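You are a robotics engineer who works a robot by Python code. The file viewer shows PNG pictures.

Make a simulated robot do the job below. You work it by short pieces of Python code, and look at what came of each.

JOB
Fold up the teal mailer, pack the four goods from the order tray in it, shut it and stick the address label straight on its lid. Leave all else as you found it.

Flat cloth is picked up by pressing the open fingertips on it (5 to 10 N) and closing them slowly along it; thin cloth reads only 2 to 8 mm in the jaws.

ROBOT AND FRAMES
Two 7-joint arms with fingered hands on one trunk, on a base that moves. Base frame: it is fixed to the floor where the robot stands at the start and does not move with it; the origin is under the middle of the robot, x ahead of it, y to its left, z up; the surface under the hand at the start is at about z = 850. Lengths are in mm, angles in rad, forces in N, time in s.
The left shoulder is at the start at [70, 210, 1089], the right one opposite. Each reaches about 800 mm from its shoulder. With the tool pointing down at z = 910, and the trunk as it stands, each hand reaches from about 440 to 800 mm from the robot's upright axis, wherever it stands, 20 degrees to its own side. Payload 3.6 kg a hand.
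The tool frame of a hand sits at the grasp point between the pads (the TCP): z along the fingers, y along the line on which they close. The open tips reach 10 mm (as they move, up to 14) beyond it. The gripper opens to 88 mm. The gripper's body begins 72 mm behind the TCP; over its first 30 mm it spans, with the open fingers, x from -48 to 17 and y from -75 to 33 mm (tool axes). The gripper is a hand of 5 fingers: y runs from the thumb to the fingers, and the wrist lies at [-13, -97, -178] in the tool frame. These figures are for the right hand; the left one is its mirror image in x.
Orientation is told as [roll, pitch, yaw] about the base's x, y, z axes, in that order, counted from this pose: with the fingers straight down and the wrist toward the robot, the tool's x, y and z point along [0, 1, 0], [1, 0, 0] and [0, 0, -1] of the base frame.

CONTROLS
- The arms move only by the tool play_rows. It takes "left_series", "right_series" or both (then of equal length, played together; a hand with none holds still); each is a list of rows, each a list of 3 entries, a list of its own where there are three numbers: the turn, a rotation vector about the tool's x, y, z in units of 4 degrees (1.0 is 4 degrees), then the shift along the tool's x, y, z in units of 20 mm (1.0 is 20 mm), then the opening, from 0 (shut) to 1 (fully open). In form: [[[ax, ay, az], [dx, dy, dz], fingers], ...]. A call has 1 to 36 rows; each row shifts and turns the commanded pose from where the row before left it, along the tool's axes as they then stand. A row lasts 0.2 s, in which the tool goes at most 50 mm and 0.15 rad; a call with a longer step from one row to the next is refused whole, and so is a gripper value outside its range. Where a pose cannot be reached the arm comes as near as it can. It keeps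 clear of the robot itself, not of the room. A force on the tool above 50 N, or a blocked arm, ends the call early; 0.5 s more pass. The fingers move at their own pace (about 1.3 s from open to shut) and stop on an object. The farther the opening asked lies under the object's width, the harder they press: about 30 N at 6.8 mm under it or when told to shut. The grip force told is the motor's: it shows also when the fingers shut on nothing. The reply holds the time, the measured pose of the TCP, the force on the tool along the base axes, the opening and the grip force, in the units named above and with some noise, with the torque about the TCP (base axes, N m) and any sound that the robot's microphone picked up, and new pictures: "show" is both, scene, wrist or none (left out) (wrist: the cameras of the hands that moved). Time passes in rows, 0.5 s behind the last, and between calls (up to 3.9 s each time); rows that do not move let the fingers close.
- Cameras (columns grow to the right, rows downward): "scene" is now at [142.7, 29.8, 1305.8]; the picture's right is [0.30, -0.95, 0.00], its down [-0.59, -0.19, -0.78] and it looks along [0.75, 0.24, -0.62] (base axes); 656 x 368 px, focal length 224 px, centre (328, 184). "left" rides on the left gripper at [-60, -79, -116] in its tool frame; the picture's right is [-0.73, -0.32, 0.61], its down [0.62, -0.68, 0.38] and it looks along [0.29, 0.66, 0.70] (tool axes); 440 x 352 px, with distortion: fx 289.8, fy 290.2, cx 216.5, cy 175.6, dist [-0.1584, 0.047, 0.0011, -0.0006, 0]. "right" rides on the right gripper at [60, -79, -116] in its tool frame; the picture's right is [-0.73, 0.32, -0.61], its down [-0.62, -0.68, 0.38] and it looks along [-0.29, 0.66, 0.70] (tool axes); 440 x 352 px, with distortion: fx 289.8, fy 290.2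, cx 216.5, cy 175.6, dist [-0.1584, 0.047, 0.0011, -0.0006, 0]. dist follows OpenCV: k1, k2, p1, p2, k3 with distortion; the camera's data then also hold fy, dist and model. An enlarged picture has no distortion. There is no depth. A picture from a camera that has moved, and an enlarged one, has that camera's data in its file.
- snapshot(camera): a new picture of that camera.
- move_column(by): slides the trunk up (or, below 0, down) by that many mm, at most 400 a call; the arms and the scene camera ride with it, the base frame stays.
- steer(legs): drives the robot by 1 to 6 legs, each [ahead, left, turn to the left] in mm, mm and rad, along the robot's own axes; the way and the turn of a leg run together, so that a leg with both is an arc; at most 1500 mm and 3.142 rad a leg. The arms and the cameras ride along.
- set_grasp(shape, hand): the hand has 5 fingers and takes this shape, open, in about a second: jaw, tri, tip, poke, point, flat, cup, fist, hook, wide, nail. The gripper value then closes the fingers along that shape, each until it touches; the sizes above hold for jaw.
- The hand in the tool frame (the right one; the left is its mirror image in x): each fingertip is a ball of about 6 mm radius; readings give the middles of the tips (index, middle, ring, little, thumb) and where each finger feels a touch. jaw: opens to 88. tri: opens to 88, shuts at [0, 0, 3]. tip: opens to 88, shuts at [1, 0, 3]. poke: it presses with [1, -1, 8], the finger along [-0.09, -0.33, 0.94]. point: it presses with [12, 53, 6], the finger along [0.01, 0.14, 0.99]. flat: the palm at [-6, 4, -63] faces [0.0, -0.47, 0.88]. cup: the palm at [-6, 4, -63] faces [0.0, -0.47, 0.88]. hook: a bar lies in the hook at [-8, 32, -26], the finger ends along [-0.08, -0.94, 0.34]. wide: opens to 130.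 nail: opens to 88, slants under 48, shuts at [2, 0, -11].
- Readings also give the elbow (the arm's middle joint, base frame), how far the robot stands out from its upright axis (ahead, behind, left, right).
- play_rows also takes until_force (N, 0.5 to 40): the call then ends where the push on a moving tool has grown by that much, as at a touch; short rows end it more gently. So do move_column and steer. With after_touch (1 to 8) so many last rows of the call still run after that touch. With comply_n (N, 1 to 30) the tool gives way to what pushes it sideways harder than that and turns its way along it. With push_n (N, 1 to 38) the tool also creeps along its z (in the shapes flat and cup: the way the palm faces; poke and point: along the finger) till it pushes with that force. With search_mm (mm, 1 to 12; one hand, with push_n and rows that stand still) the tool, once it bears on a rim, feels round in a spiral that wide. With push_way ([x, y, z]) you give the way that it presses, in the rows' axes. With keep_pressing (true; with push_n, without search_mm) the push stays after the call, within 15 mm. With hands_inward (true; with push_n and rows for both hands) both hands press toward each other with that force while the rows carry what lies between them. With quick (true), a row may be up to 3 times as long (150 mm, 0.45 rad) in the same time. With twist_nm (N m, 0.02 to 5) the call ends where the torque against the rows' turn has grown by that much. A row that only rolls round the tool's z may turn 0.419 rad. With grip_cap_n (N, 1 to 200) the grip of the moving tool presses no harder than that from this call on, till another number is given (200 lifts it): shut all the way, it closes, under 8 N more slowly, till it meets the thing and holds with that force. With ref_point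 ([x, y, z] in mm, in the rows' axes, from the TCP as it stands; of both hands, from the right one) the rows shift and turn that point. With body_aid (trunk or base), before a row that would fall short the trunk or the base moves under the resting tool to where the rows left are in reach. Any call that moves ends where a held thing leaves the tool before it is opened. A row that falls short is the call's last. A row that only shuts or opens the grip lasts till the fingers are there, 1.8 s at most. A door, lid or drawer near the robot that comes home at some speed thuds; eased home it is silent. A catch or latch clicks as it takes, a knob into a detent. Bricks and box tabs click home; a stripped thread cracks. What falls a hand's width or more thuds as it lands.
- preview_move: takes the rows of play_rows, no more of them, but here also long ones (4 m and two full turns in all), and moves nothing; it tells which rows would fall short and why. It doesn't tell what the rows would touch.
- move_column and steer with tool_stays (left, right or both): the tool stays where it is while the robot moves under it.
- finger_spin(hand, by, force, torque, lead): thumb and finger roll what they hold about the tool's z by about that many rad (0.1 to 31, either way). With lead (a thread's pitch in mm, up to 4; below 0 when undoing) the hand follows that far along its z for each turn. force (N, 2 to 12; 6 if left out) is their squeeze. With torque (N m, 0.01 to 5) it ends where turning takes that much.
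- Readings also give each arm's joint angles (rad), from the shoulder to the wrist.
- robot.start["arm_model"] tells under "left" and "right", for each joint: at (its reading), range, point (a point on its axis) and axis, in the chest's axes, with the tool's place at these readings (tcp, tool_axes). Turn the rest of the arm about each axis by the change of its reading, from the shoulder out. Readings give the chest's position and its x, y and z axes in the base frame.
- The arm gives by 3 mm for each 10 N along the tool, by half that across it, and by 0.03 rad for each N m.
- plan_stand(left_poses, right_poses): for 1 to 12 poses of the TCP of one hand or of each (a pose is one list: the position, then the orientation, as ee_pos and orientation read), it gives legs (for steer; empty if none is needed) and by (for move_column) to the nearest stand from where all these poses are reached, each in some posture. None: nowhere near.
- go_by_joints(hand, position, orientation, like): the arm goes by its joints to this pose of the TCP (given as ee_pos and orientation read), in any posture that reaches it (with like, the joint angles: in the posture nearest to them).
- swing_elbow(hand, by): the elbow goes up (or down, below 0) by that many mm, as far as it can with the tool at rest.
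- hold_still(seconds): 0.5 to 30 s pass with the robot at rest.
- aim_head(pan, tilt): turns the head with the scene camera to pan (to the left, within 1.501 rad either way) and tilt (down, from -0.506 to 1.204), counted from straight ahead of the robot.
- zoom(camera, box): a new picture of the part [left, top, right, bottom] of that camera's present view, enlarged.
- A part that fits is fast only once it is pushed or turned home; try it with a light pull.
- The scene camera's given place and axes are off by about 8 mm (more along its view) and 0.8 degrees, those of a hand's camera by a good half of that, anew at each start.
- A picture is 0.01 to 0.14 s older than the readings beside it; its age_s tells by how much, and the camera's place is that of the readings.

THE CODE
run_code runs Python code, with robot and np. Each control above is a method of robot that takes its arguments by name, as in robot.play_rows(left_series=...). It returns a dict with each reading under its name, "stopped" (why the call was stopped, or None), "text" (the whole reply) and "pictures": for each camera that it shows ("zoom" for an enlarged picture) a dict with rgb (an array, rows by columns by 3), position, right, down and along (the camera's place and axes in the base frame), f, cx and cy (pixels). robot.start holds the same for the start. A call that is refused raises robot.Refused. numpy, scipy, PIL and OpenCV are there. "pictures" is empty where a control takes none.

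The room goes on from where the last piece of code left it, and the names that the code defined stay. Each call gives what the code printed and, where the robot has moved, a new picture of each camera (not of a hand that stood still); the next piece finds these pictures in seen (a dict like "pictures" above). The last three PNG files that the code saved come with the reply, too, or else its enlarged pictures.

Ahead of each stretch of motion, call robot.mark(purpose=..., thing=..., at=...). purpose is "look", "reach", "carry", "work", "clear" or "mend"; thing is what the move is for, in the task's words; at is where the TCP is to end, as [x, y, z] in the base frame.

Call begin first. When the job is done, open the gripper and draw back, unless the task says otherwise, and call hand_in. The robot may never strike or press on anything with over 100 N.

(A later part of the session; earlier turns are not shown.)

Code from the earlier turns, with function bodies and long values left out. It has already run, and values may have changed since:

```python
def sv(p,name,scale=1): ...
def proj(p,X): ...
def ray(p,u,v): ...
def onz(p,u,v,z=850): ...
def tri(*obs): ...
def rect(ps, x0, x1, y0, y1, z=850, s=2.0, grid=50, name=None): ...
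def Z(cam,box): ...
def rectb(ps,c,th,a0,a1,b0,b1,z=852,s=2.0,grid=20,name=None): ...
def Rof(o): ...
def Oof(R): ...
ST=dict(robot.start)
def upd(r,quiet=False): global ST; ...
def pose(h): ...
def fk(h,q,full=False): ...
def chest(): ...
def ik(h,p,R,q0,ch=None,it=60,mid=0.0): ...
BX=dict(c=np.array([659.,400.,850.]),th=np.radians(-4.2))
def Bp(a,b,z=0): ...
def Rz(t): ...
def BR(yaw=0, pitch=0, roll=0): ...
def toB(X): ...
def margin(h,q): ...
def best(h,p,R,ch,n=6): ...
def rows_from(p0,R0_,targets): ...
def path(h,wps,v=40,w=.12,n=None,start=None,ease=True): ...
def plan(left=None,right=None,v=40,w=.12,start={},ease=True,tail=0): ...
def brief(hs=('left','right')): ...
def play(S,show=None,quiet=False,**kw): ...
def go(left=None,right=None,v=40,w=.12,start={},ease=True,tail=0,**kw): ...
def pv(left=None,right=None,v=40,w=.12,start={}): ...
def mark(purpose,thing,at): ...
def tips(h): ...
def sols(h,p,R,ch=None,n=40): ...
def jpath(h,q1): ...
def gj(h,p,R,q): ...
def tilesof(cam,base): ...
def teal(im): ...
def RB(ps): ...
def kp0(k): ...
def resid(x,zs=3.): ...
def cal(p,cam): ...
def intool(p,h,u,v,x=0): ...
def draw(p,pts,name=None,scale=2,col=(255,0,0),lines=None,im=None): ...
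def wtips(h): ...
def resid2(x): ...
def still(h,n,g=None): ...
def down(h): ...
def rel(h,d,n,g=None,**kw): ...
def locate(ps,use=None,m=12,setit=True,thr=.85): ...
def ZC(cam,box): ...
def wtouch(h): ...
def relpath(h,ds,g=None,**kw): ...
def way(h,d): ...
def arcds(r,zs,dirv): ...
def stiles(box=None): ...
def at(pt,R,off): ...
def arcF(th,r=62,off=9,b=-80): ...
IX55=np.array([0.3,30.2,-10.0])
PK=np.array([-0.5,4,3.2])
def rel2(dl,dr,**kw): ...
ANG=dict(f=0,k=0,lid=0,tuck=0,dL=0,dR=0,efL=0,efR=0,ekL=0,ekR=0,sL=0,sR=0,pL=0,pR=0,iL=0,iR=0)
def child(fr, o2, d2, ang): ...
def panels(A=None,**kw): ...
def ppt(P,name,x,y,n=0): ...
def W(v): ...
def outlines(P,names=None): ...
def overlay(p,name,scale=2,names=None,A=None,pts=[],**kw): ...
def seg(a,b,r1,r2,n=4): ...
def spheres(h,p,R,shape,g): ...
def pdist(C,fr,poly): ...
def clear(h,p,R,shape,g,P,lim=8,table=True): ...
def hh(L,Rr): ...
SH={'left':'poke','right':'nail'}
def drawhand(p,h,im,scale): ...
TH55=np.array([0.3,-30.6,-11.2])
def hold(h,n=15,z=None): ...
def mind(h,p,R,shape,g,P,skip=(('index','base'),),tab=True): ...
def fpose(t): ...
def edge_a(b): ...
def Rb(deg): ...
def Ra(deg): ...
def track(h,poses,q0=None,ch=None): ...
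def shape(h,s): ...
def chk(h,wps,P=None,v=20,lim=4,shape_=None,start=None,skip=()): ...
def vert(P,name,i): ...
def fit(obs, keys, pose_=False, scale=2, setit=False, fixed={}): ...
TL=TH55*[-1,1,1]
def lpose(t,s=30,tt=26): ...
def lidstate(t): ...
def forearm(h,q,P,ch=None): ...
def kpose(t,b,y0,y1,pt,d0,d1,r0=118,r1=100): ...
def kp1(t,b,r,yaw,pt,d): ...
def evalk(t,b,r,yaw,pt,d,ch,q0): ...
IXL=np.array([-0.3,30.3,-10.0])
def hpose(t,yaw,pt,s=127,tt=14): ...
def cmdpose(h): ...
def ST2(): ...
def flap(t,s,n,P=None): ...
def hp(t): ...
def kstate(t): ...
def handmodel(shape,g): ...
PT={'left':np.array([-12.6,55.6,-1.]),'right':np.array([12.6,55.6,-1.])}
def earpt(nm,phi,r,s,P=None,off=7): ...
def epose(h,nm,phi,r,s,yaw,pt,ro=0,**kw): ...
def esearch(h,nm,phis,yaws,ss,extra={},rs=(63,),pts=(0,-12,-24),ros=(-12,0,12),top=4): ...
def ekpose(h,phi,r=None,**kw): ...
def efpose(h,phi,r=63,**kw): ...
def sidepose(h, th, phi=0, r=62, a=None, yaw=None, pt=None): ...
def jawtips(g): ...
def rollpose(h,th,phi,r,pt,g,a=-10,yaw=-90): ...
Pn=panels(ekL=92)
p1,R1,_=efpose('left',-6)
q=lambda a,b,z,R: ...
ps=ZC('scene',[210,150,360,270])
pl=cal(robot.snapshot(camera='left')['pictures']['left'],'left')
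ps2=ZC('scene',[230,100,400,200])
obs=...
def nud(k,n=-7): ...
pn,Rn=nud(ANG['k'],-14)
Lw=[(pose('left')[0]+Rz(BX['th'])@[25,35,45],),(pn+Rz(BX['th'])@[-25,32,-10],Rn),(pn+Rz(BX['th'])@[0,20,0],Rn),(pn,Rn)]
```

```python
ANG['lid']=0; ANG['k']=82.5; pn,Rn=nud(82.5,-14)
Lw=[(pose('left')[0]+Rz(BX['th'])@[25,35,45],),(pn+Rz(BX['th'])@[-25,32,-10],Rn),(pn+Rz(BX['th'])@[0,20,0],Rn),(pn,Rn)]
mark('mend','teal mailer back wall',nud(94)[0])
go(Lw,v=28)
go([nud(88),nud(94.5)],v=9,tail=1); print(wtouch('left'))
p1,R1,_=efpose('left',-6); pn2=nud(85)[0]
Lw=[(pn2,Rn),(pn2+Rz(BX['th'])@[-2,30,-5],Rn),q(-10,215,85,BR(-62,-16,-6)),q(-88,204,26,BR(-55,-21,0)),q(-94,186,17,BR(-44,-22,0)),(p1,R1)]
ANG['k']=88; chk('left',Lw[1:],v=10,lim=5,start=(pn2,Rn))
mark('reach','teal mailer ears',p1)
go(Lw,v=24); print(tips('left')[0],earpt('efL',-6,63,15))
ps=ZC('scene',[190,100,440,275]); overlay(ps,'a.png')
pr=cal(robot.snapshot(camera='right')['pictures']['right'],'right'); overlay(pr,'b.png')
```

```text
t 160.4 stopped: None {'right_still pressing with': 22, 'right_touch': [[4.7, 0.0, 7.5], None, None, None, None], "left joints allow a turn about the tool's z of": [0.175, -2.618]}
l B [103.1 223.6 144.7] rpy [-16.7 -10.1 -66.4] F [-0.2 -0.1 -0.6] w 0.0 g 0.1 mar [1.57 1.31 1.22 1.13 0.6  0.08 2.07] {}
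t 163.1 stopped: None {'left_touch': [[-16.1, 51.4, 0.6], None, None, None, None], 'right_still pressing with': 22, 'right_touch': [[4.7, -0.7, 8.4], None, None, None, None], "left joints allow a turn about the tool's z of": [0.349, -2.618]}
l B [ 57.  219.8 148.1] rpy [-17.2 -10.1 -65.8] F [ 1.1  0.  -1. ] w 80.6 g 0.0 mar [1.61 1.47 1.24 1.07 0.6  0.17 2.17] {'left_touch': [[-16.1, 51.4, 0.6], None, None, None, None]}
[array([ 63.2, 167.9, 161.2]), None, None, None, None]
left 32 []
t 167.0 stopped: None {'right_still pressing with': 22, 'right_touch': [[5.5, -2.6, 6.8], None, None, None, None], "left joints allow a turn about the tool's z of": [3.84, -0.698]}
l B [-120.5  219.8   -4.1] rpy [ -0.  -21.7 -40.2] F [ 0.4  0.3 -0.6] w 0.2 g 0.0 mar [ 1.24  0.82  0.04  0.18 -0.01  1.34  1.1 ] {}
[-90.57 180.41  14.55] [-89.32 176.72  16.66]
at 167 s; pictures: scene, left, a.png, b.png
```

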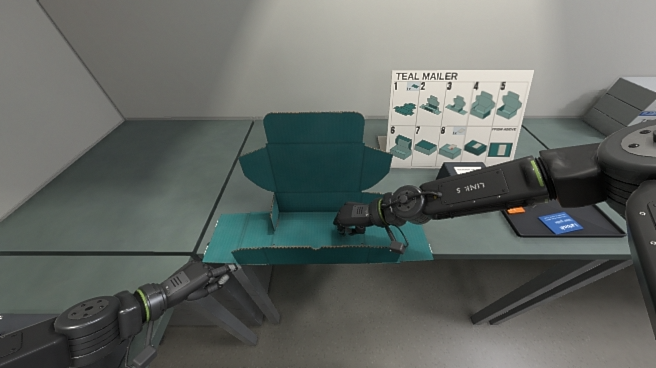

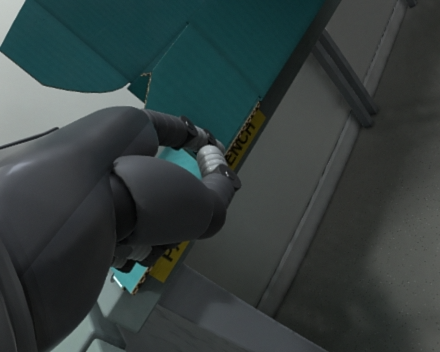

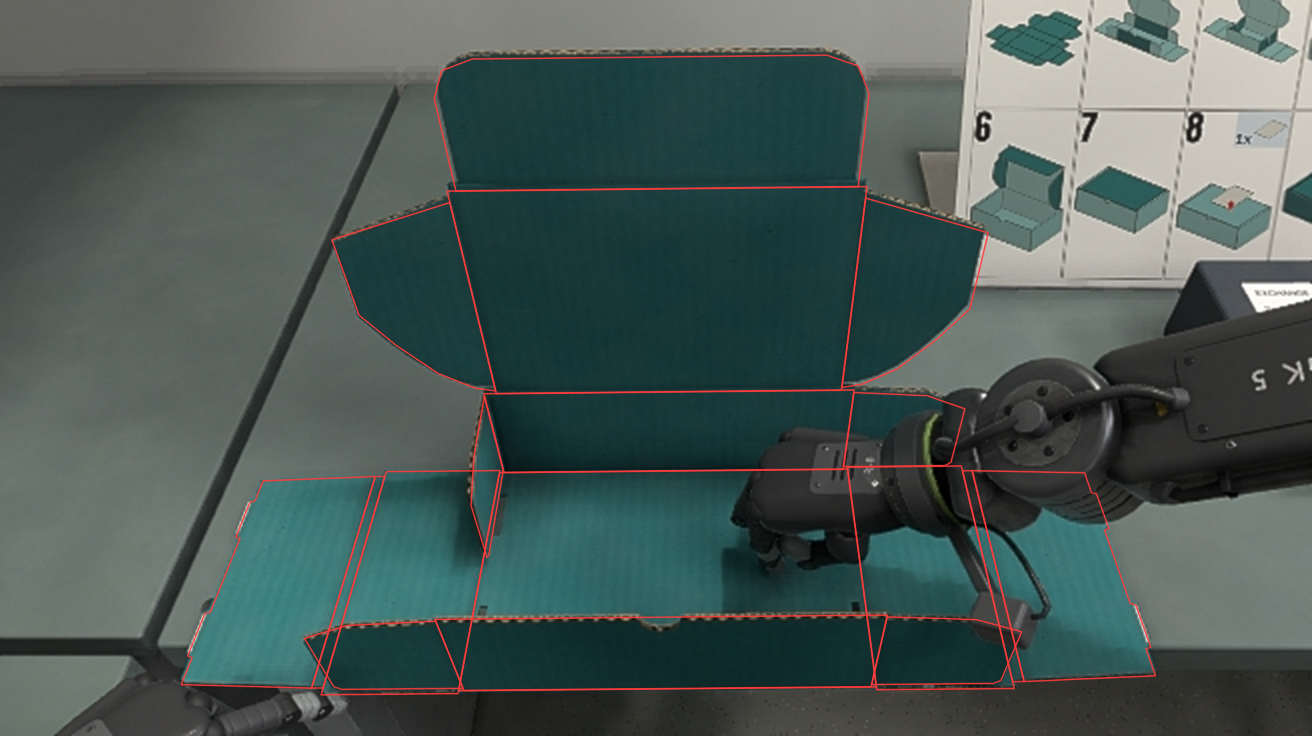

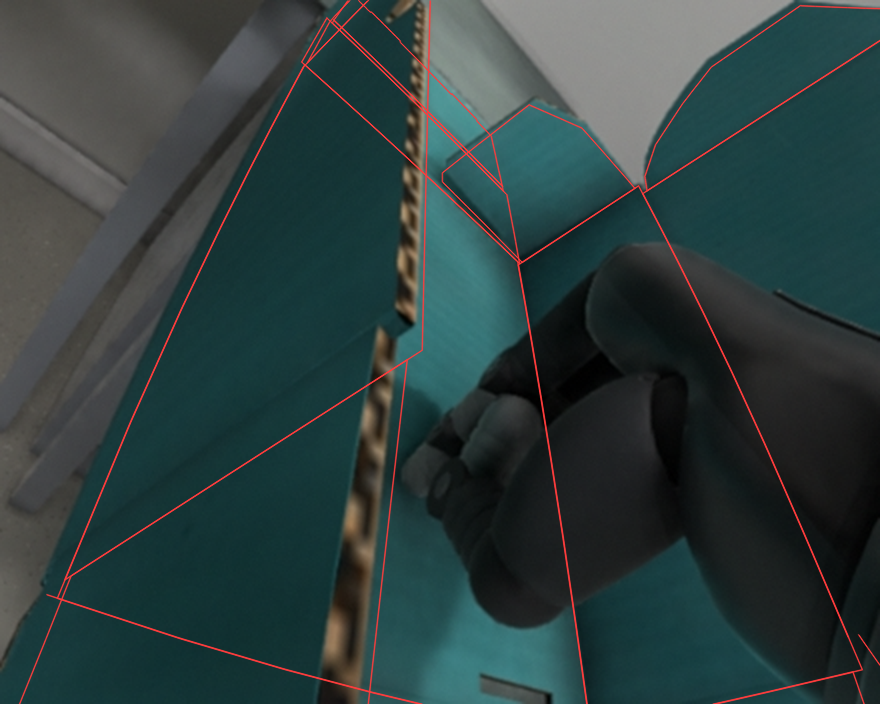

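```python
ANG['k']=87
print(ST['left_joint angles'],ST['left_elbow'])
Lw=[efpose('left',f,ekL=91)[:2] for f in(-2,5,15,25,36,48,60,72,85,98,111,123,134)]
r=pv(Lw,v=12,w=.07)
for f in(0,30,60,95,120,134):
    p,R,P=efpose('left',f); print(f,clear('left',p,R,'point',1,P,6))
for n,(p,R) in(('now',pose('left')),('60',Lw[6]),('134',Lw[-1]),('side0',sidepose('left',0,a=-84)[:2])):
    print(n); [print('  ',round(m,2),q,e.round(0)) for m,q,e in sols('left',p,R)[:4]]
```

```text
[1.726, 1.745, -2.524, 2.337, 2.873, 0.077, -1.901] [114.2, 905.7, 1136.4]
15 rows: every row is in reach
left fingertips at the last pose, as now bent (base frame): [[497.0, 489.0, 862.0], [501.0, 563.0, 885.0], [513.0, 569.0, 888.0], [522.0, 573.0, 890.0], [486.0, 520.0, 874.0]]
0 [('index', 'efL', 0)]
30 [('index', 'efL', 0)]
60 [('index', 'efL', 0)]
95 [('index', 'base', 6), ('index', 'efL', 0)]
120 [('index', 'efL', 0)]
134 [('index', 'efL', 0), ('index2', 'efL', 5), ('others', 'ekL', 5)]
now
   0.18 [-0.58  0.42  0.43  2.33 -1.87  1.06  2.36] [ 12. 742. 919.]
   0.18 [-0.19  1.72 -0.75  2.33 -1.28 -0.29  2.37] [ 171.  906. 1185.]
   0.18 [-0.9   1.04  0.32  2.33  1.32 -0.4  -0.51] [  46.  872. 1050.]
   0.18 [-0.23  1.72 -0.71  2.33  1.86  0.3  -0.76] [ 174.  905. 1186.]
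60
   0.42 [ 0.01  1.35 -0.54  2.1  -1.43  0.32  2.48] [ 171.  895. 1082.]
   0.42 [ 1.05  1.45 -1.69  2.1  -1.03  0.13  2.19] [ 202.  899. 1128.]
   0.42 [-0.27  1.02 -0.06  2.1   1.5  -0.68 -0.63] [130. 860. 999.]
   0.42 [ 0.42  1.43 -1.02  2.1   1.85 -0.21 -0.75] [ 188.  899. 1108.]
134
   0.66 [ 0.66  1.12 -1.07  1.85 -1.04  0.68  1.95] [ 252.  861. 1048.]
   0.66 [ 0.7   1.13 -1.13  1.85  2.13 -0.66 -1.21] [ 255.  862. 1053.]
   0.49 [ 1.45  1.11 -2.08  1.85 -0.33  0.44  1.42] [ 300.  859. 1132.]
   0.3 [ 0.18  0.78 -0.32  1.85  1.66 -1.11 -1.02] [210. 806. 947.]
side0
   0.42 [-0.42  0.57  0.35  2.1  -1.66  0.94  2.24] [ 65. 778. 922.]
   0.42 [-0.72  1.4   0.06  2.1  -0.22  0.14  1.23] [ 134.  903. 1106.]
   0.42 [-0.22  1.57 -0.55  2.1   0.88  0.21  0.21] [ 167.  906. 1144.]
   0.42 [-0.44  0.63  0.33  2.1   1.51 -0.89 -0.9 ] [ 64. 790. 932.]
at 167 s; pictures: scene
```

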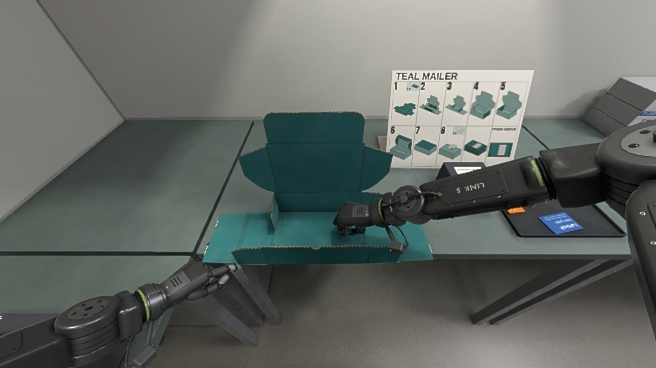

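```python
mark('work','teal mailer ears',Lw[6][0])
go(Lw[:7],v=9,w=.06,tail=3); print(tips('left')[0],earpt('efL',60,63,15),wtouch('left'),ST['left_joint angles'])
ps=ZC('scene',[190,165,360,285]); overlay(ps,'a.png',efL=60)
```

```text
t 169.8 stopped: None {'left_mean force': [0.05, 0.74, -0.36], 'left_touch': [[-15.1, 58.4, 3.9], None, None, None, None], 'right_mean force': [0.56, 6.43, 21.75], 'right_still pressing with': 22, 'right_touch': [[4.9, -2.2, 8.3], None, None, None, None], "left joints allow a turn about the tool's z of": [3.665, 0.0]}
l B [-50.6 198.5  -6.9] rpy [ -2.9 -20.1 -47.7] F [-0.   0.9  0.2] w 80.5 g 0.1 mar [1.67 1.1  0.64 0.38 0.85 1.3  2.17] {'left_touch': [[-15.1, 58.4, 3.9], None, None, None, None]}
[-24.74 154.67  11.47] [-24.75 152.36  14.41] [array([-24.2, 146.9,  10.2]), None, None, None, None] [1.302, 1.464, -1.93, 2.136, 2.012, -0.113, -0.833]
at 170 s; pictures: scene, left, a.png
```

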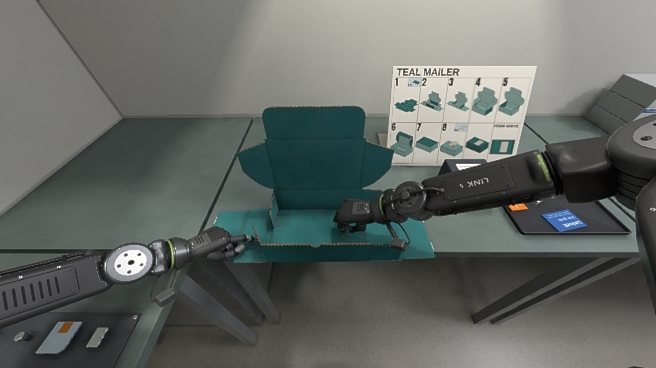

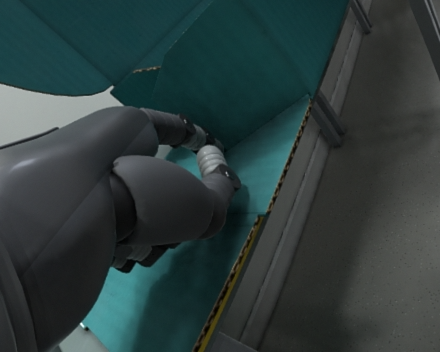

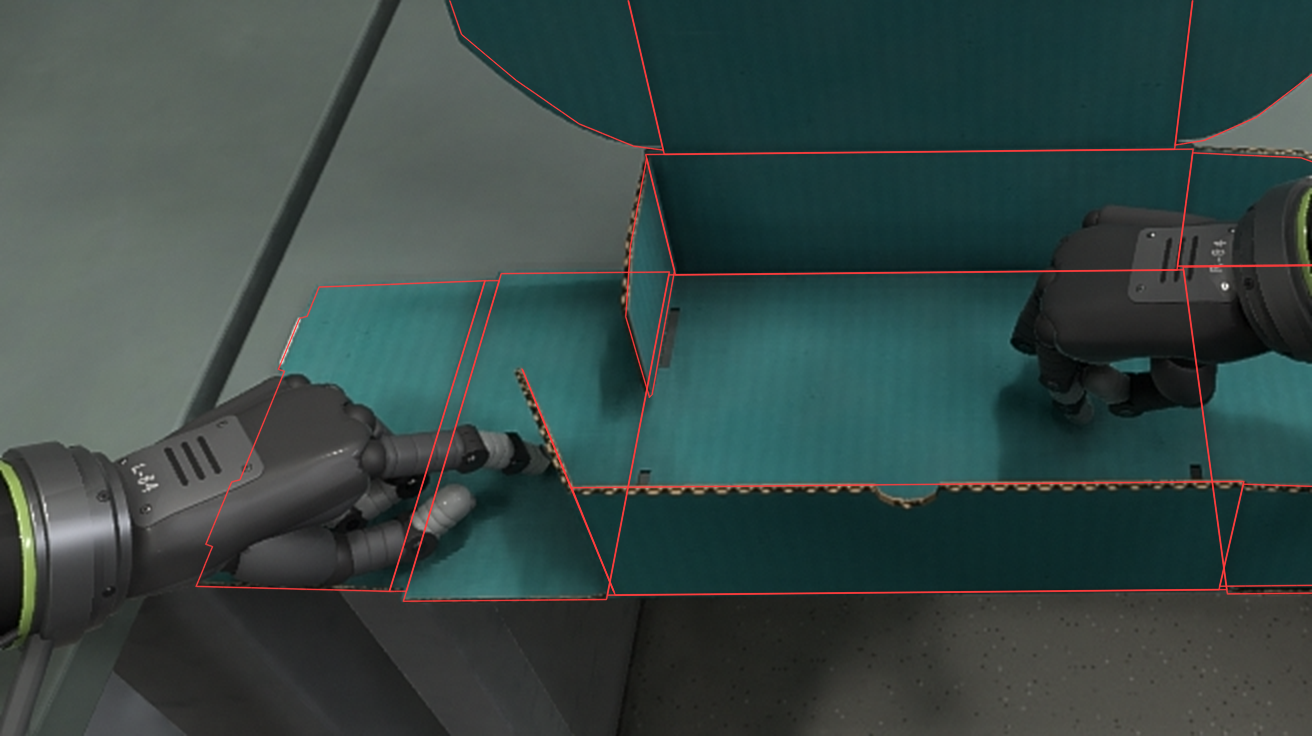

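```python
ANG['f']=91; up=np.array([0,0,2.5])
Lw=[(efpose('left',f)[0]+up,efpose('left',f)[1]) for f in(72,85,98,111,123,135)]
mark('work','teal mailer ears',Lw[-1][0])
go(Lw,v=12,w=.08,tail=2); print(wtouch('left'))
Lw=[(efpose('left',f)[0]+up,efpose('left',f)[1]) for f in(118,100,84)]+[q(-15,165,32,BR(-58,-22,0)),(Bp(-55,250,62),BR(-46,-26))]
mark('clear','teal mailer ears',Lw[-1][0])
go(Lw,v=18); 
ANG['efL']=91
ps=ZC('scene',[210,150,360,270]); overlay(ps,'a.png')
pl=cal(robot.snapshot(camera='left')['pictures']['left'],'left'); overlay(pl,'b.png')
print(clear('left',*pose('left'),'nail',1,panels(),10))
```

```text
t 172.1 stopped: None {'left_mean force': [0.81, 0.98, -0.19], 'left_touch': [[-14.9, 57.8, 3.4], None, None, None, None], 'right_mean force': [0.43, 6.22, 22.19], 'right_still pressing with': 22, 'right_touch': [[5.2, -2.7, 7.0], None, None, None, None], "left joints allow a turn about the tool's z of": [2.618, -0.349]}
l B [-27.3 128.1  -2.8] rpy [ -2.1 -22.1 -75.2] F [0.8 1.5 0.4] w 80.5 g 0.1 mar [1.83 1.38 0.94 0.61 0.48 0.88 1.65] {'left_touch': [[-14.9, 57.8, 3.4], None, None, None, None]}
[array([-27.9,  71.5,  16.3]), None, None, None, None]
t 174.7 stopped: None {'right_still pressing with': 22, 'right_touch': [[4.7, -3.4, 7.5], None, None, None, None], "left joints allow a turn about the tool's z of": [3.142, -1.047]}
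l B [-56.9 248.8  60.4] rpy [  0. -26. -46.] F [0.3 0.1 0.2] w 0.5 g 0.0 mar [1.93 0.86 1.03 0.31 0.17 1.19 1.51] {}
[]
at 175 s; pictures: scene, left, a.png, b.png
```

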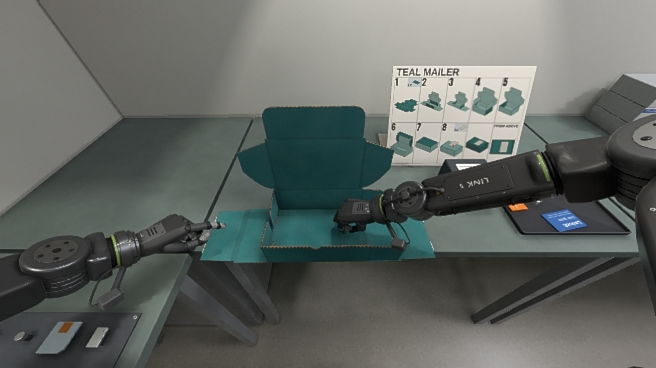

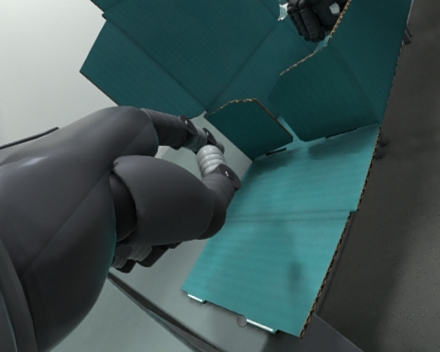

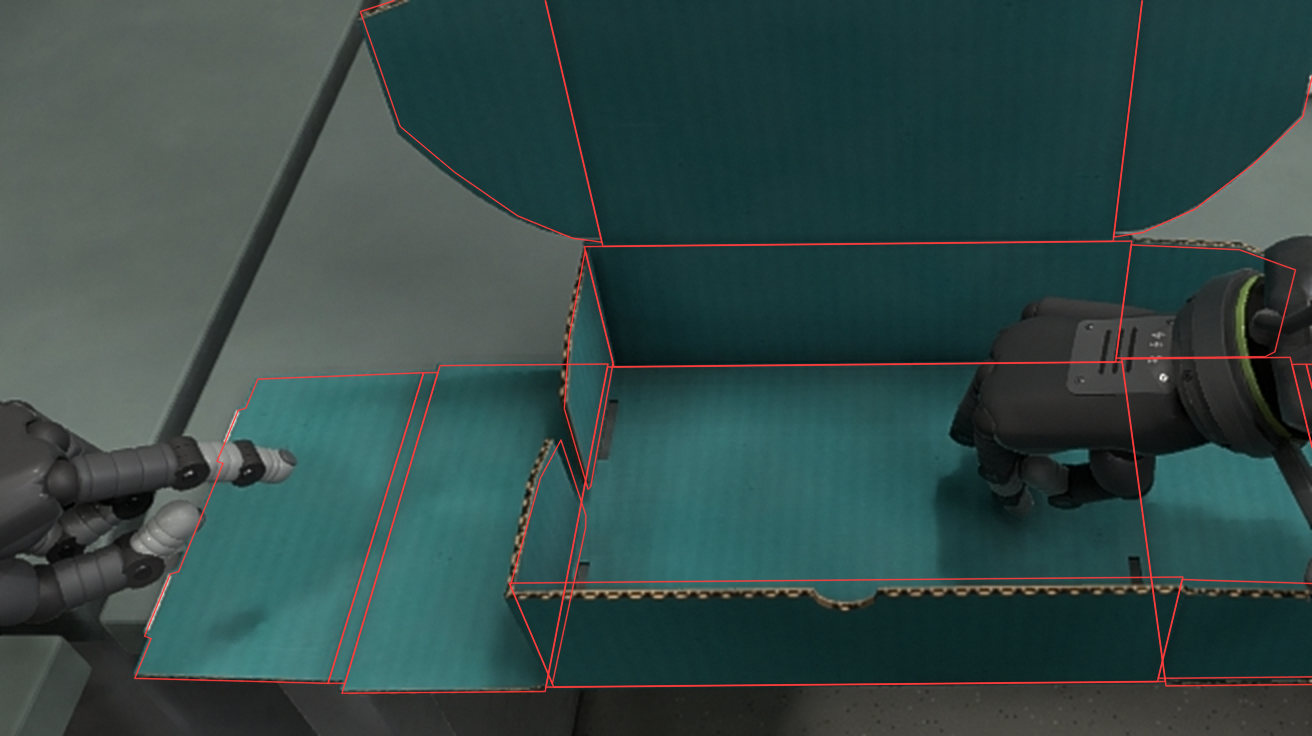

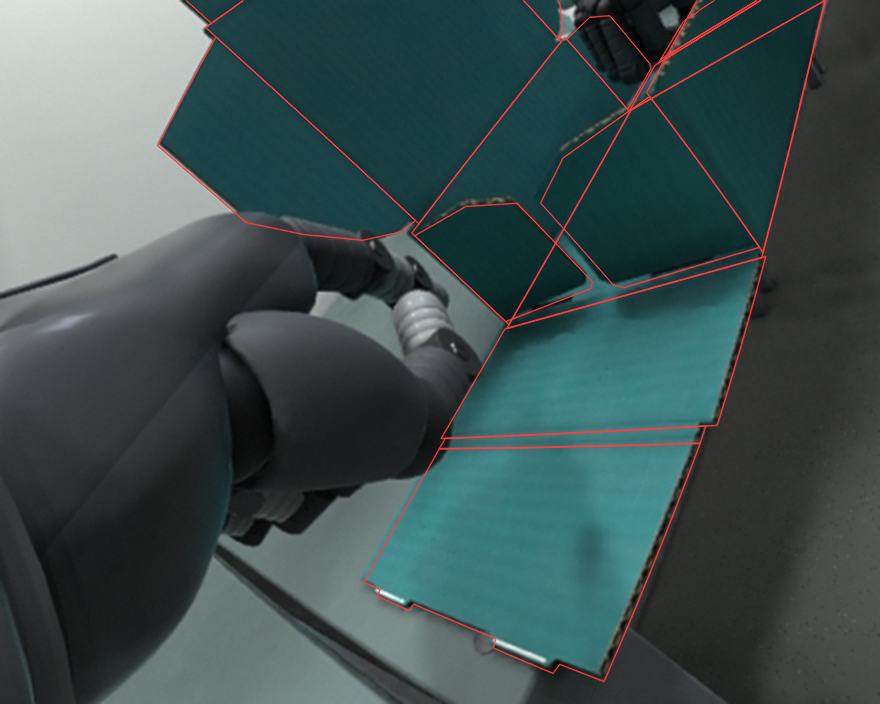

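```python
ANG.update(f=88,efL=88)
brief()
print(TH55,TL,IX55,IXL,PK,PT)
p=cal(robot.snapshot(camera='scene')['pictures']['scene'],'scene')
pz=ZC('scene',[150,60,470,300])
overlay(pz,'a.png')
pl=cal(robot.snapshot(camera='left')['pictures']['left'],'left'); overlay(pl,'b.png')
pr=cal(robot.snapshot(camera='right')['pictures']['right'],'right'); overlay(pr,'c.png')
```

```text
l B [-56.9 248.8  60.4] rpy [  0. -26. -46.] F [0.3 0.1 0.2] w 0.5 g 0.0 mar [1.93 0.86 1.03 0.31 0.17 1.19 1.51] {}
r B [ -0.3 -62.7  10.6] rpy [ -4.4 -14.1  77.7] F [-0.1  5.8 22.5] w 0.0 g 0.1 mar [1.18 1.03 0.22 0.58 2.36 1.38 1.1 ] {'right_touch': [[4.7, -3.4, 7.5], None, None, None, None]}
[  0.3 -30.6 -11.2] [ -0.3 -30.6 -11.2] [  0.3  30.2 -10. ] [ -0.3  30.3 -10. ] [-0.5  4.   3.2] {'left': array([-12.6,  55.6,  -1. ]), 'right': array([12.6, 55.6, -1. ])}
at 175 s; pictures: a.png, b.png, c.png
```

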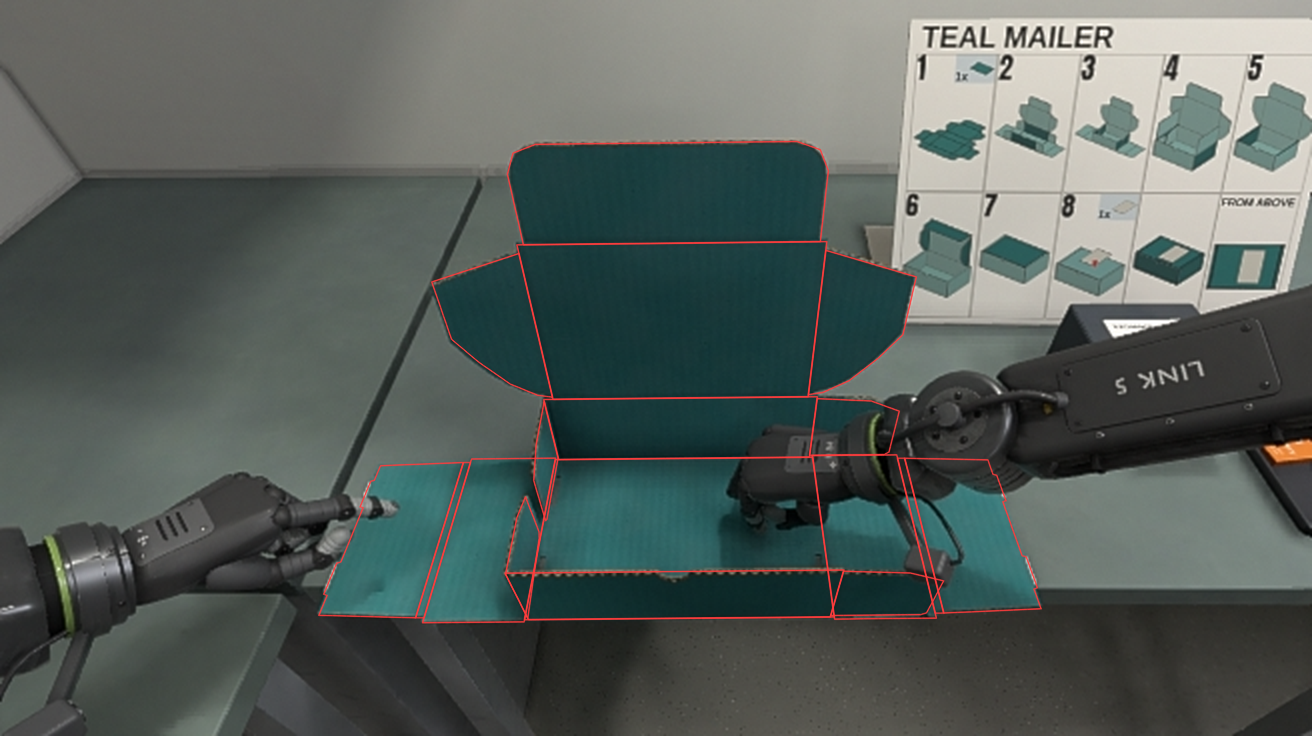

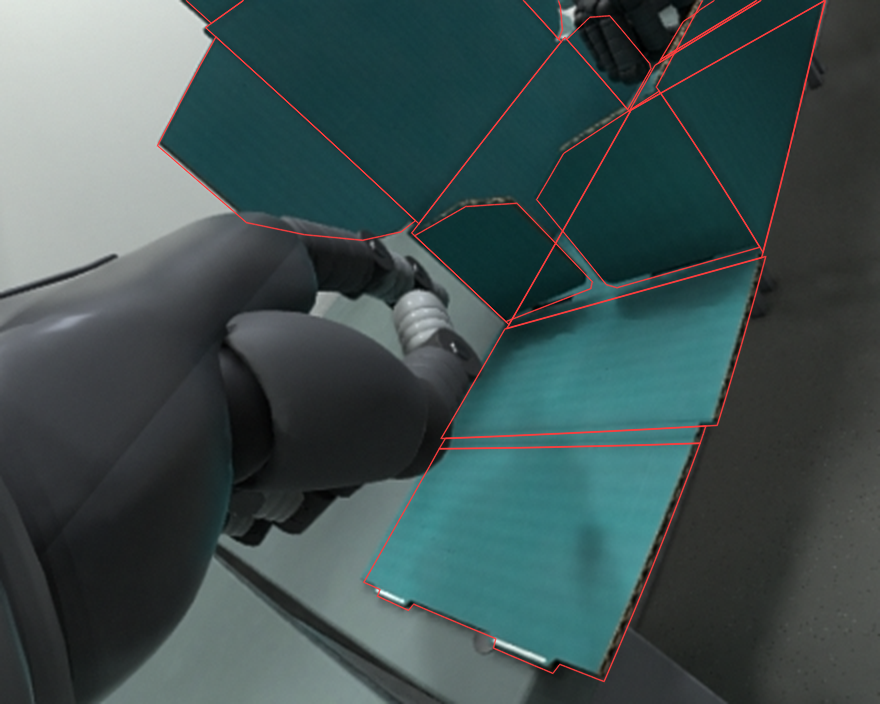

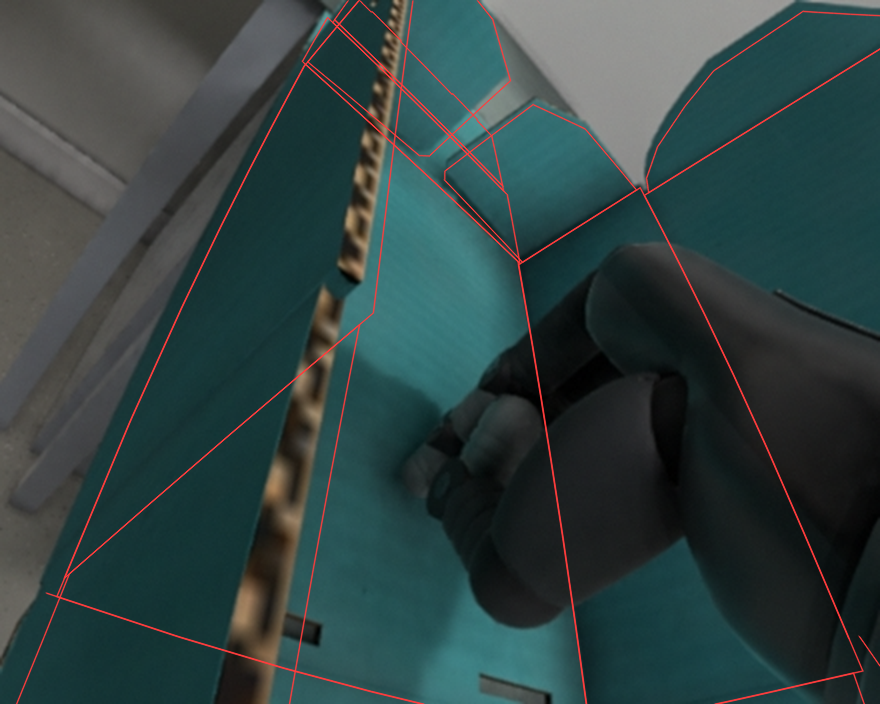

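```python
h='left'
p0,R0_,P0=sidepose(h,0,a=-84); p1,R1,P1=sidepose(h,0,a=-61)
print(toB(p0),toB(p1))
SH0=SH[h]
dz=np.array([0,0,1.])
wps=[(p0+dz*25,R0_,.55),(p0-dz*3,R0_,.55),(p1-dz*3,R1,.55)]
T=chk(h,wps,panels(),shape_='nail',lim=5)
for th,phi in [(0,0),(10,0),(20,0),(35,0),(50,0),(70,0),(90,0),(90,25),(90,50),(90,70)]:
    p,R,P=sidepose(h,th,phi)
    print(th,phi,toB(p).round(0),clear(h,p,R,'nail',.55,P,4))
seq=[(w[0],w[1]) for w in wps]+[sidepose(h,th,phi)[:2] for th,phi in [(10,0),(20,0),(35,0),(50,0),(70,0),(90,0),(90,25),(90,50),(90,70)]]
print(track(h,seq)[0])
print(clear(h,*pose(h),'nail',1.0,panels(),15))
```

```text
[-59.81 242.13  -2.32] [-36.81 242.13  -2.32]
left 7 [(5, [('thumb', 'iL', 3)]), (6, [('thumb', 'iL', 2), ('thumb2', 'iL', 5)])]
0 0 [-37. 242.  -2.] [('thumb', 'iL', -1), ('thumb2', 'iL', 4)]
10 0 [-38. 240.  23.] [('thumb', 'iL', 0)]
20 0 [-38. 232.  47.] [('thumb', 'iL', 0)]
35 0 [-33. 213.  81.] [('thumb', 'iL', 0)]
50 0 [-28. 187. 109.] [('thumb', 'iL', 0)]
70 0 [-19. 143. 135.] [('thumb', 'iL', 0)]
90 0 [-19.  94. 144.] [('thumb', 'iL', 0)]
90 25 [-19.  66. 141.] [('thumb', 'iL', 0)]
90 50 [-19.  41. 126.] [('thumb', 'iL', 0)]
90 70 [-19.  27. 108.] [('thumb', 'iL', 0)]
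[(0.03, 5, 0, 0.0), (0.03, 3, 15, 0.04), (0.03, 3, 20, 0.06), (0.03, 3, 4, 0.01), (0.2, 5, 0, 0.0), (0.37, 5, 0, 0.0), (0.47, 5, 0, 0.0), (0.53, 6, 0, 0.0), (0.48, 4, 0, 0.0), (0.47, 4, 0, 0.0), (0.47, 4, 0, 0.0), (0.48, 4, 0, 0.0)]
[]
at 175 s; pictures: none, as the robot has not moved
```

```python
print(np.round(ST['left_joint angles'],2))
for yaw in(-30,-42,-52,-62):
  for pt in(-20,-24,-28):
    seq=[]
    p0,Ra_,P=sidepose(h,0,a=-84,yaw=yaw,pt=pt); p1,Rb_,P=sidepose(h,0,a=-61,yaw=yaw,pt=pt)
    wps=[(p0+dz*25,Ra_,.55),(p0-dz*3,Ra_,.55),(p1-dz*3,Rb_,.55)]
    T=path(h,wps,v=10,w=.03)
    o,q=track(h,[(t[0],t[1]) for t in T])
    print(yaw,pt,'minmar',min(o),'maxerr',max(x[2] for x in o),q.round(2),clear(h,p1-dz*3,Rb_,'nail',.55,P,7))
wps=[(p0+dz*25,R0_,.55),(p0-dz*3,R0_,.55),(p1-dz*3,R1,.55)]
```

```text
[ 1.03  1.71 -1.54  2.2   2.7  -0.22 -1.49]
-30 -20 minmar (0.23, 4, 0, 0.0) maxerr 0 [ 0.66  1.52 -1.31  2.16  0.02 -0.21  1.24] [('thumb', 'iL', 1), ('thumb2', 'iL', 5), ('index', 'iL', 2), ('index', 'table', 4)]
-30 -24 minmar (0.18, 5, 0, 0.0) maxerr 0 [ 0.18  1.53 -0.86  2.16  2.68  0.18 -1.46] [('thumb', 'iL', 2), ('thumb2', 'iL', 6), ('index', 'iL', 6)]
-30 -28 minmar (0.24, 4, 0, 0.0) maxerr 0 [ 0.43  1.54 -1.16  2.15  2.12  0.23 -0.92] [('thumb', 'iL', 2), ('thumb2', 'iL', 7)]
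-42 -20 minmar (0.31, 4, 0, 0.0) maxerr 0 [ 0.61  1.51 -1.22  2.08  1.88 -0.11 -0.72] [('thumb', 'iL', 0), ('thumb2', 'iL', 3), ('index', 'iL', 2), ('index', 'table', 4)]
-42 -24 minmar (0.03, 3, 3, 0.01) maxerr 6 [-0.18  1.47 -0.42  2.07  2.3  -0.12 -1.2 ] [('thumb', 'iL', 1), ('thumb2', 'iL', 4), ('index', 'iL', 6)]
-42 -28 minmar (0.03, 3, 4, 0.01) maxerr 20 [ 1.92  1.61 -2.54  2.12  2.83 -0.1  -1.68] [('thumb', 'iL', 2), ('thumb2', 'iL', 5)]
-52 -20 minmar (0.3, 5, 0, 0.0) maxerr 0 [ 0.45  1.48 -1.01  2.    2.34 -0.31 -1.27] [('thumb', 'iL', 0), ('thumb2', 'iL', 3), ('index', 'iL', 2), ('index', 'table', 4)]
-52 -24 minmar (0.03, 5, 2, 0.01) maxerr 2 [-0.32  1.17 -0.04  1.99  1.94 -0.58 -1.05] [('thumb', 'iL', 1), ('thumb2', 'iL', 3), ('index', 'iL', 6)]
-52 -28 minmar (0.03, 3, 1, 0.0) maxerr 16 [-0.32  1.3  -0.16  1.97  2.35 -0.44 -1.4 ] [('thumb', 'iL', 2), ('thumb2', 'iL', 4)]
-62 -20 minmar (0.3, 5, 0, 0.0) maxerr 0 [ 0.3   1.41 -0.79  1.92  2.33 -0.54 -1.37] [('thumb', 'iL', 0), ('thumb2', 'iL', 3), ('index', 'iL', 2), ('index', 'table', 4)]
-62 -24 minmar (0.11, 5, 0, 0.0) maxerr 0 [ 0.11  1.39 -0.6   1.9   2.45 -0.57 -1.5 ] [('thumb', 'iL', 1), ('thumb2', 'iL', 4), ('index', 'iL', 6)]
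-62 -28 minmar (0.03, 3, 2, 0.01) maxerr 2 [-0.23  0.95  0.06  1.88  1.95 -0.95 -1.22] [('thumb', 'iL', 2), ('thumb2', 'iL', 5)]
at 175 s; pictures: none, as the robot has not moved
```

```python
def liftwps(h,yaw0,pt0,ths=(10,20,35,50,70,90),phis=(25,50,70)):
    out=[]
    for th,phi in [(t,0) for t in ths]+[(90,f) for f in phis]:
        yaw=np.interp(th,[0,10,60],[yaw0,yaw0-3,-80]); pt=np.interp(th+phi,[0,20,45,90,160],[pt0,min(pt0+4,-20),-20,-15,-12])
        p,R,P=sidepose(h,th,phi,yaw=yaw,pt=pt); out.append((p,R,.55))
    return out
for yaw,pt in[(-42,-28),(-42,-24),(-30,-26),(-60,-24)]:
    p0,Ra_,P=sidepose(h,0,a=-84,yaw=yaw,pt=pt); p1,Rb_,P=sidepose(h,0,a=-61,yaw=yaw,pt=pt)
    wps=[(p0+dz*25,Ra_,.55),(p0-dz*3,Ra_,.55),(p1-dz*3,Rb_,.55)]+liftwps(h,yaw,pt)
    print(yaw,pt); r=pv(left=wps,v=20,w=.1)
```

```text
-42 -28
22 rows: left hand would fall short: row 4, 5, 6 (row 4: joint 3, 5 at its end (1 is at the shoulder); short by 9.0 mm and 0.0 rad; another posture of the arm reaches the last pose; with body_aid the robot looks for a place from which the rows are in reach)
left fingertips at the last pose, as now bent (base frame): [[500.0, 384.0, 970.0], [509.0, 454.0, 1005.0], [522.0, 459.0, 1009.0], [531.0, 461.0, 1012.0], [491.0, 415.0, 986.0]]
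-42 -24
23 rows: left hand would fall short: row 5, 6 (row 5: joint 3, 5 at its end (1 is at the shoulder); short by 5.0 mm and 0.0 rad; another posture of the arm reaches the last pose; with body_aid the robot looks for a place from which the rows are in reach)
left fingertips at the last pose, as now bent (base frame): [[500.0, 384.0, 969.0], [509.0, 454.0, 1005.0], [521.0, 458.0, 1009.0], [531.0, 460.0, 1012.0], [491.0, 414.0, 986.0]]
-30 -26
24 rows: every row is in reach
left fingertips at the last pose, as now bent (base frame): [[500.0, 384.0, 969.0], [509.0, 454.0, 1005.0], [521.0, 459.0, 1008.0], [531.0, 461.0, 1011.0], [491.0, 414.0, 986.0]]
-60 -24
22 rows: every row is in reach
left fingertips at the last pose, as now bent (base frame): [[500.0, 384.0, 970.0], [509.0, 454.0, 1005.0], [521.0, 458.0, 1009.0], [531.0, 460.0, 1012.0], [491.0, 414.0, 987.0]]
at 175 s; pictures: scene
```

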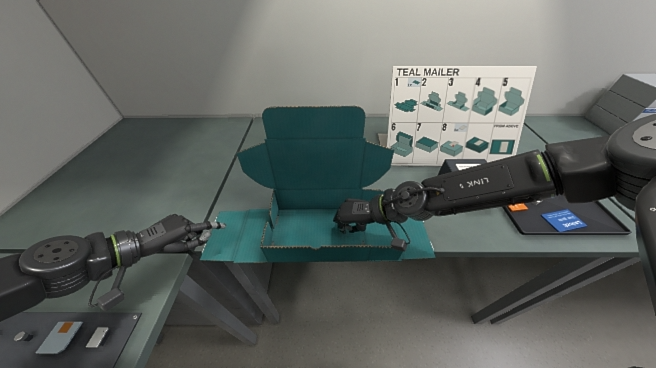

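```python
print(ST['left_elbow'])
yaw,pt=-60,-24
p0,Ra_,P=sidepose(h,0,a=-84,yaw=yaw,pt=pt); p1,Rb_,P=sidepose(h,0,a=-61,yaw=yaw,pt=pt)
wps=[(p0+dz*22,Ra_,.55),(p0-dz*2,Ra_,.55),(p1-dz*2,Rb_,.55)]
T=chk(h,wps,panels(),v=6,shape_='nail',lim=5)
q=np.array(ST['left_joint angles'])
for t in T:
    q,e,er=ik(h,t[0],t[1],q,None,mid=.15,it=30)
print(q.round(2), fk(h,q))
```

```text
[137.1, 908.7, 1164.1]
left 17 [(9, [('thumb', 'iL', 4)]), (10, [('thumb', 'iL', 5)]), (13, [('thumb', 'iL', 5)]), (14, [('thumb', 'iL', 2)]), (15, [('thumb', 'iL', 0)]), (16, [('thumb', 'iL', 0), ('thumb2', 'iL', 4)])]
[-0.15  1.29 -0.27  1.92  2.23 -0.62 -1.32] (array([ 414.97,  266.53, -308.71]), array([[ 0.87,  0.46,  0.2 ],
       [ 0.5 , -0.79, -0.35],
       [ 0.  ,  0.4 , -0.91]]))
at 175 s; pictures: none, as the robot has not moved
```

```python
print(forearm(h,q,panels()))
p0,Ra_,P=sidepose(h,0,a=-86,yaw=yaw,pt=pt)
wps=[(p0+dz*22,Ra_,.55),(p0-dz*2.5,Ra_,.55),(p1-dz*2.5,Rb_,.55)]
mark('reach','left side wall of the teal mailer',p1)
shape('left','nail')
r=go(left=wps[:2],v=22)
print(ST['left_elbow'],[toB(x).round(1) for x in wtips('left')])
```

```text
((118, 'iL'), 74, array([-377.,  472.,  207.]))
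left nail None [[-0.5, 46.6, 2.1], [6.8, -4.1, -40.0], [20.9, -6.3, -46.7], [31.1, -7.1, -53.1], [-0.9, -46.1, 1.6]] 79.7
t 177.6 stopped: None {'right_still pressing with': 22, 'right_touch': [[4.6, -2.2, 6.9], None, None, None, None], "left joints allow a turn about the tool's z of": [2.793, 0.0]}
l B [-68.2 234.8  -9.2] rpy [ -0.1 -23.9 -60.1] F [0.1 0.8 0.7] w 49.2 g 0.0 mar [1.96 1.03 0.91 0.51 0.03 1.   1.17] {}
[180.3, 901.8, 1128.7] [array([-56. , 214.5,  11.2]), array([-71.6, 254.7,  26.3]), array([-62.3, 266.4,  31.3]), array([-54.9, 274.5,  34.8]), array([-84.2, 262.2, -12.9])]
at 178 s; pictures: scene, left
```

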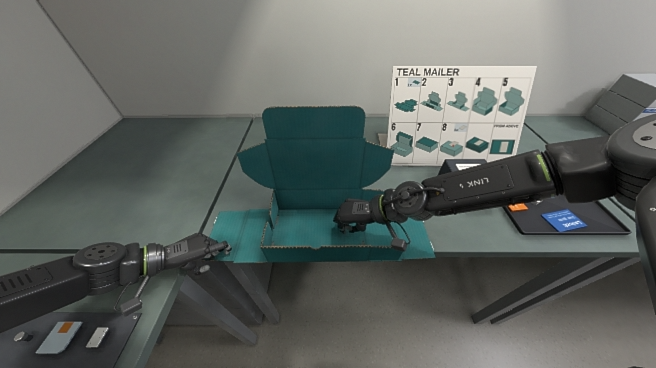

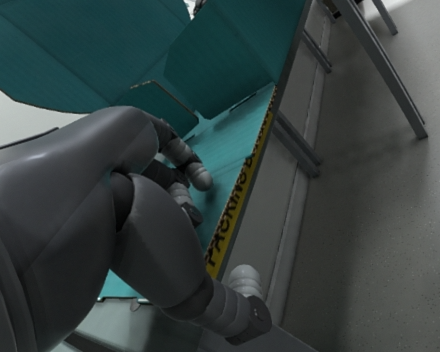

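```python
mark('work','left side wall of the teal mailer',sidepose(h,90,70)[0])
L=liftwps(h,-60,-24,ths=(5,10,20,35),phis=())
p,R=pose(h)
wps=[(p+W([23,0,0])-W([0,0,0]),R,.55)]+L
r=pv(left=wps,v=14)
r=go(left=wps,v=14)
print([toB(x).round(1) for x in wtips('left')],wtouch('left')); brief(['right'])
```

```text
10 rows: every row is in reach
left fingertips at the last pose, as now bent (base frame): [[497.0, 599.0, 951.0], [491.0, 640.0, 968.0], [503.0, 649.0, 973.0], [512.0, 655.0, 977.0], [480.0, 654.0, 930.0]]
t 180.0 stopped: None {'left_touch': [None, None, None, None, [-0.7, -25.7, -14.4]], 'right_still pressing with': 22, 'right_touch': [[5.0, -2.9, 7.2], None, None, None, None], "left joints allow a turn about the tool's z of": [2.269, -0.349]}
l B [-37.8 213.7  80.3] rpy [  0.2 -20.1 -71.3] F [-1.   0.2 -1. ] w 48.4 g 0.1 mar [1.71 1.1  1.03 0.52 0.48 0.7  1.74] {'left_touch': [None, None, None, None, [-0.7, -25.7, -14.4]]}
[array([-29.4, 190.2,  99.1]), array([-36.7, 231.7, 117.1]), array([-25.2, 241. , 122.5]), array([-16.4, 247.3, 126.3]), array([-48. , 245.2,  80.6])] [None, None, None, None, array([-47.8, 241. ,  85. ])]
r B [  0.2 -63.   11.4] rpy [ -4.4 -14.   77.7] F [ 1.   5.9 22. ] w 0.0 g 0.0 mar [1.19 1.03 0.22 0.59 2.36 1.39 1.1 ] {'right_touch': [[5.0, -2.9, 7.2], None, None, None, None]}
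at 180 s; pictures: scene, left
```

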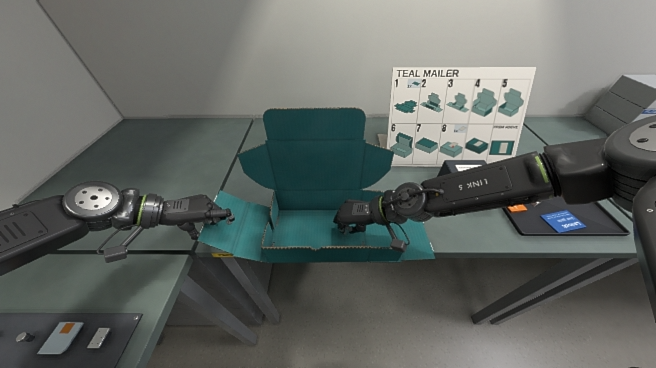

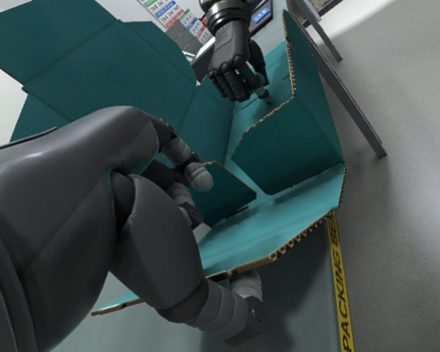

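```python
pl=cal(seen['left'],'left'); overlay(pl,'b.png',sL=35,names=['sL','pL','iL','base','efL','ekL'])
pz=ZC('scene',[170,150,370,290]); overlay(pz,'a.png',sL=35)
```

```text
at 180 s; pictures: b.png, a.png
```

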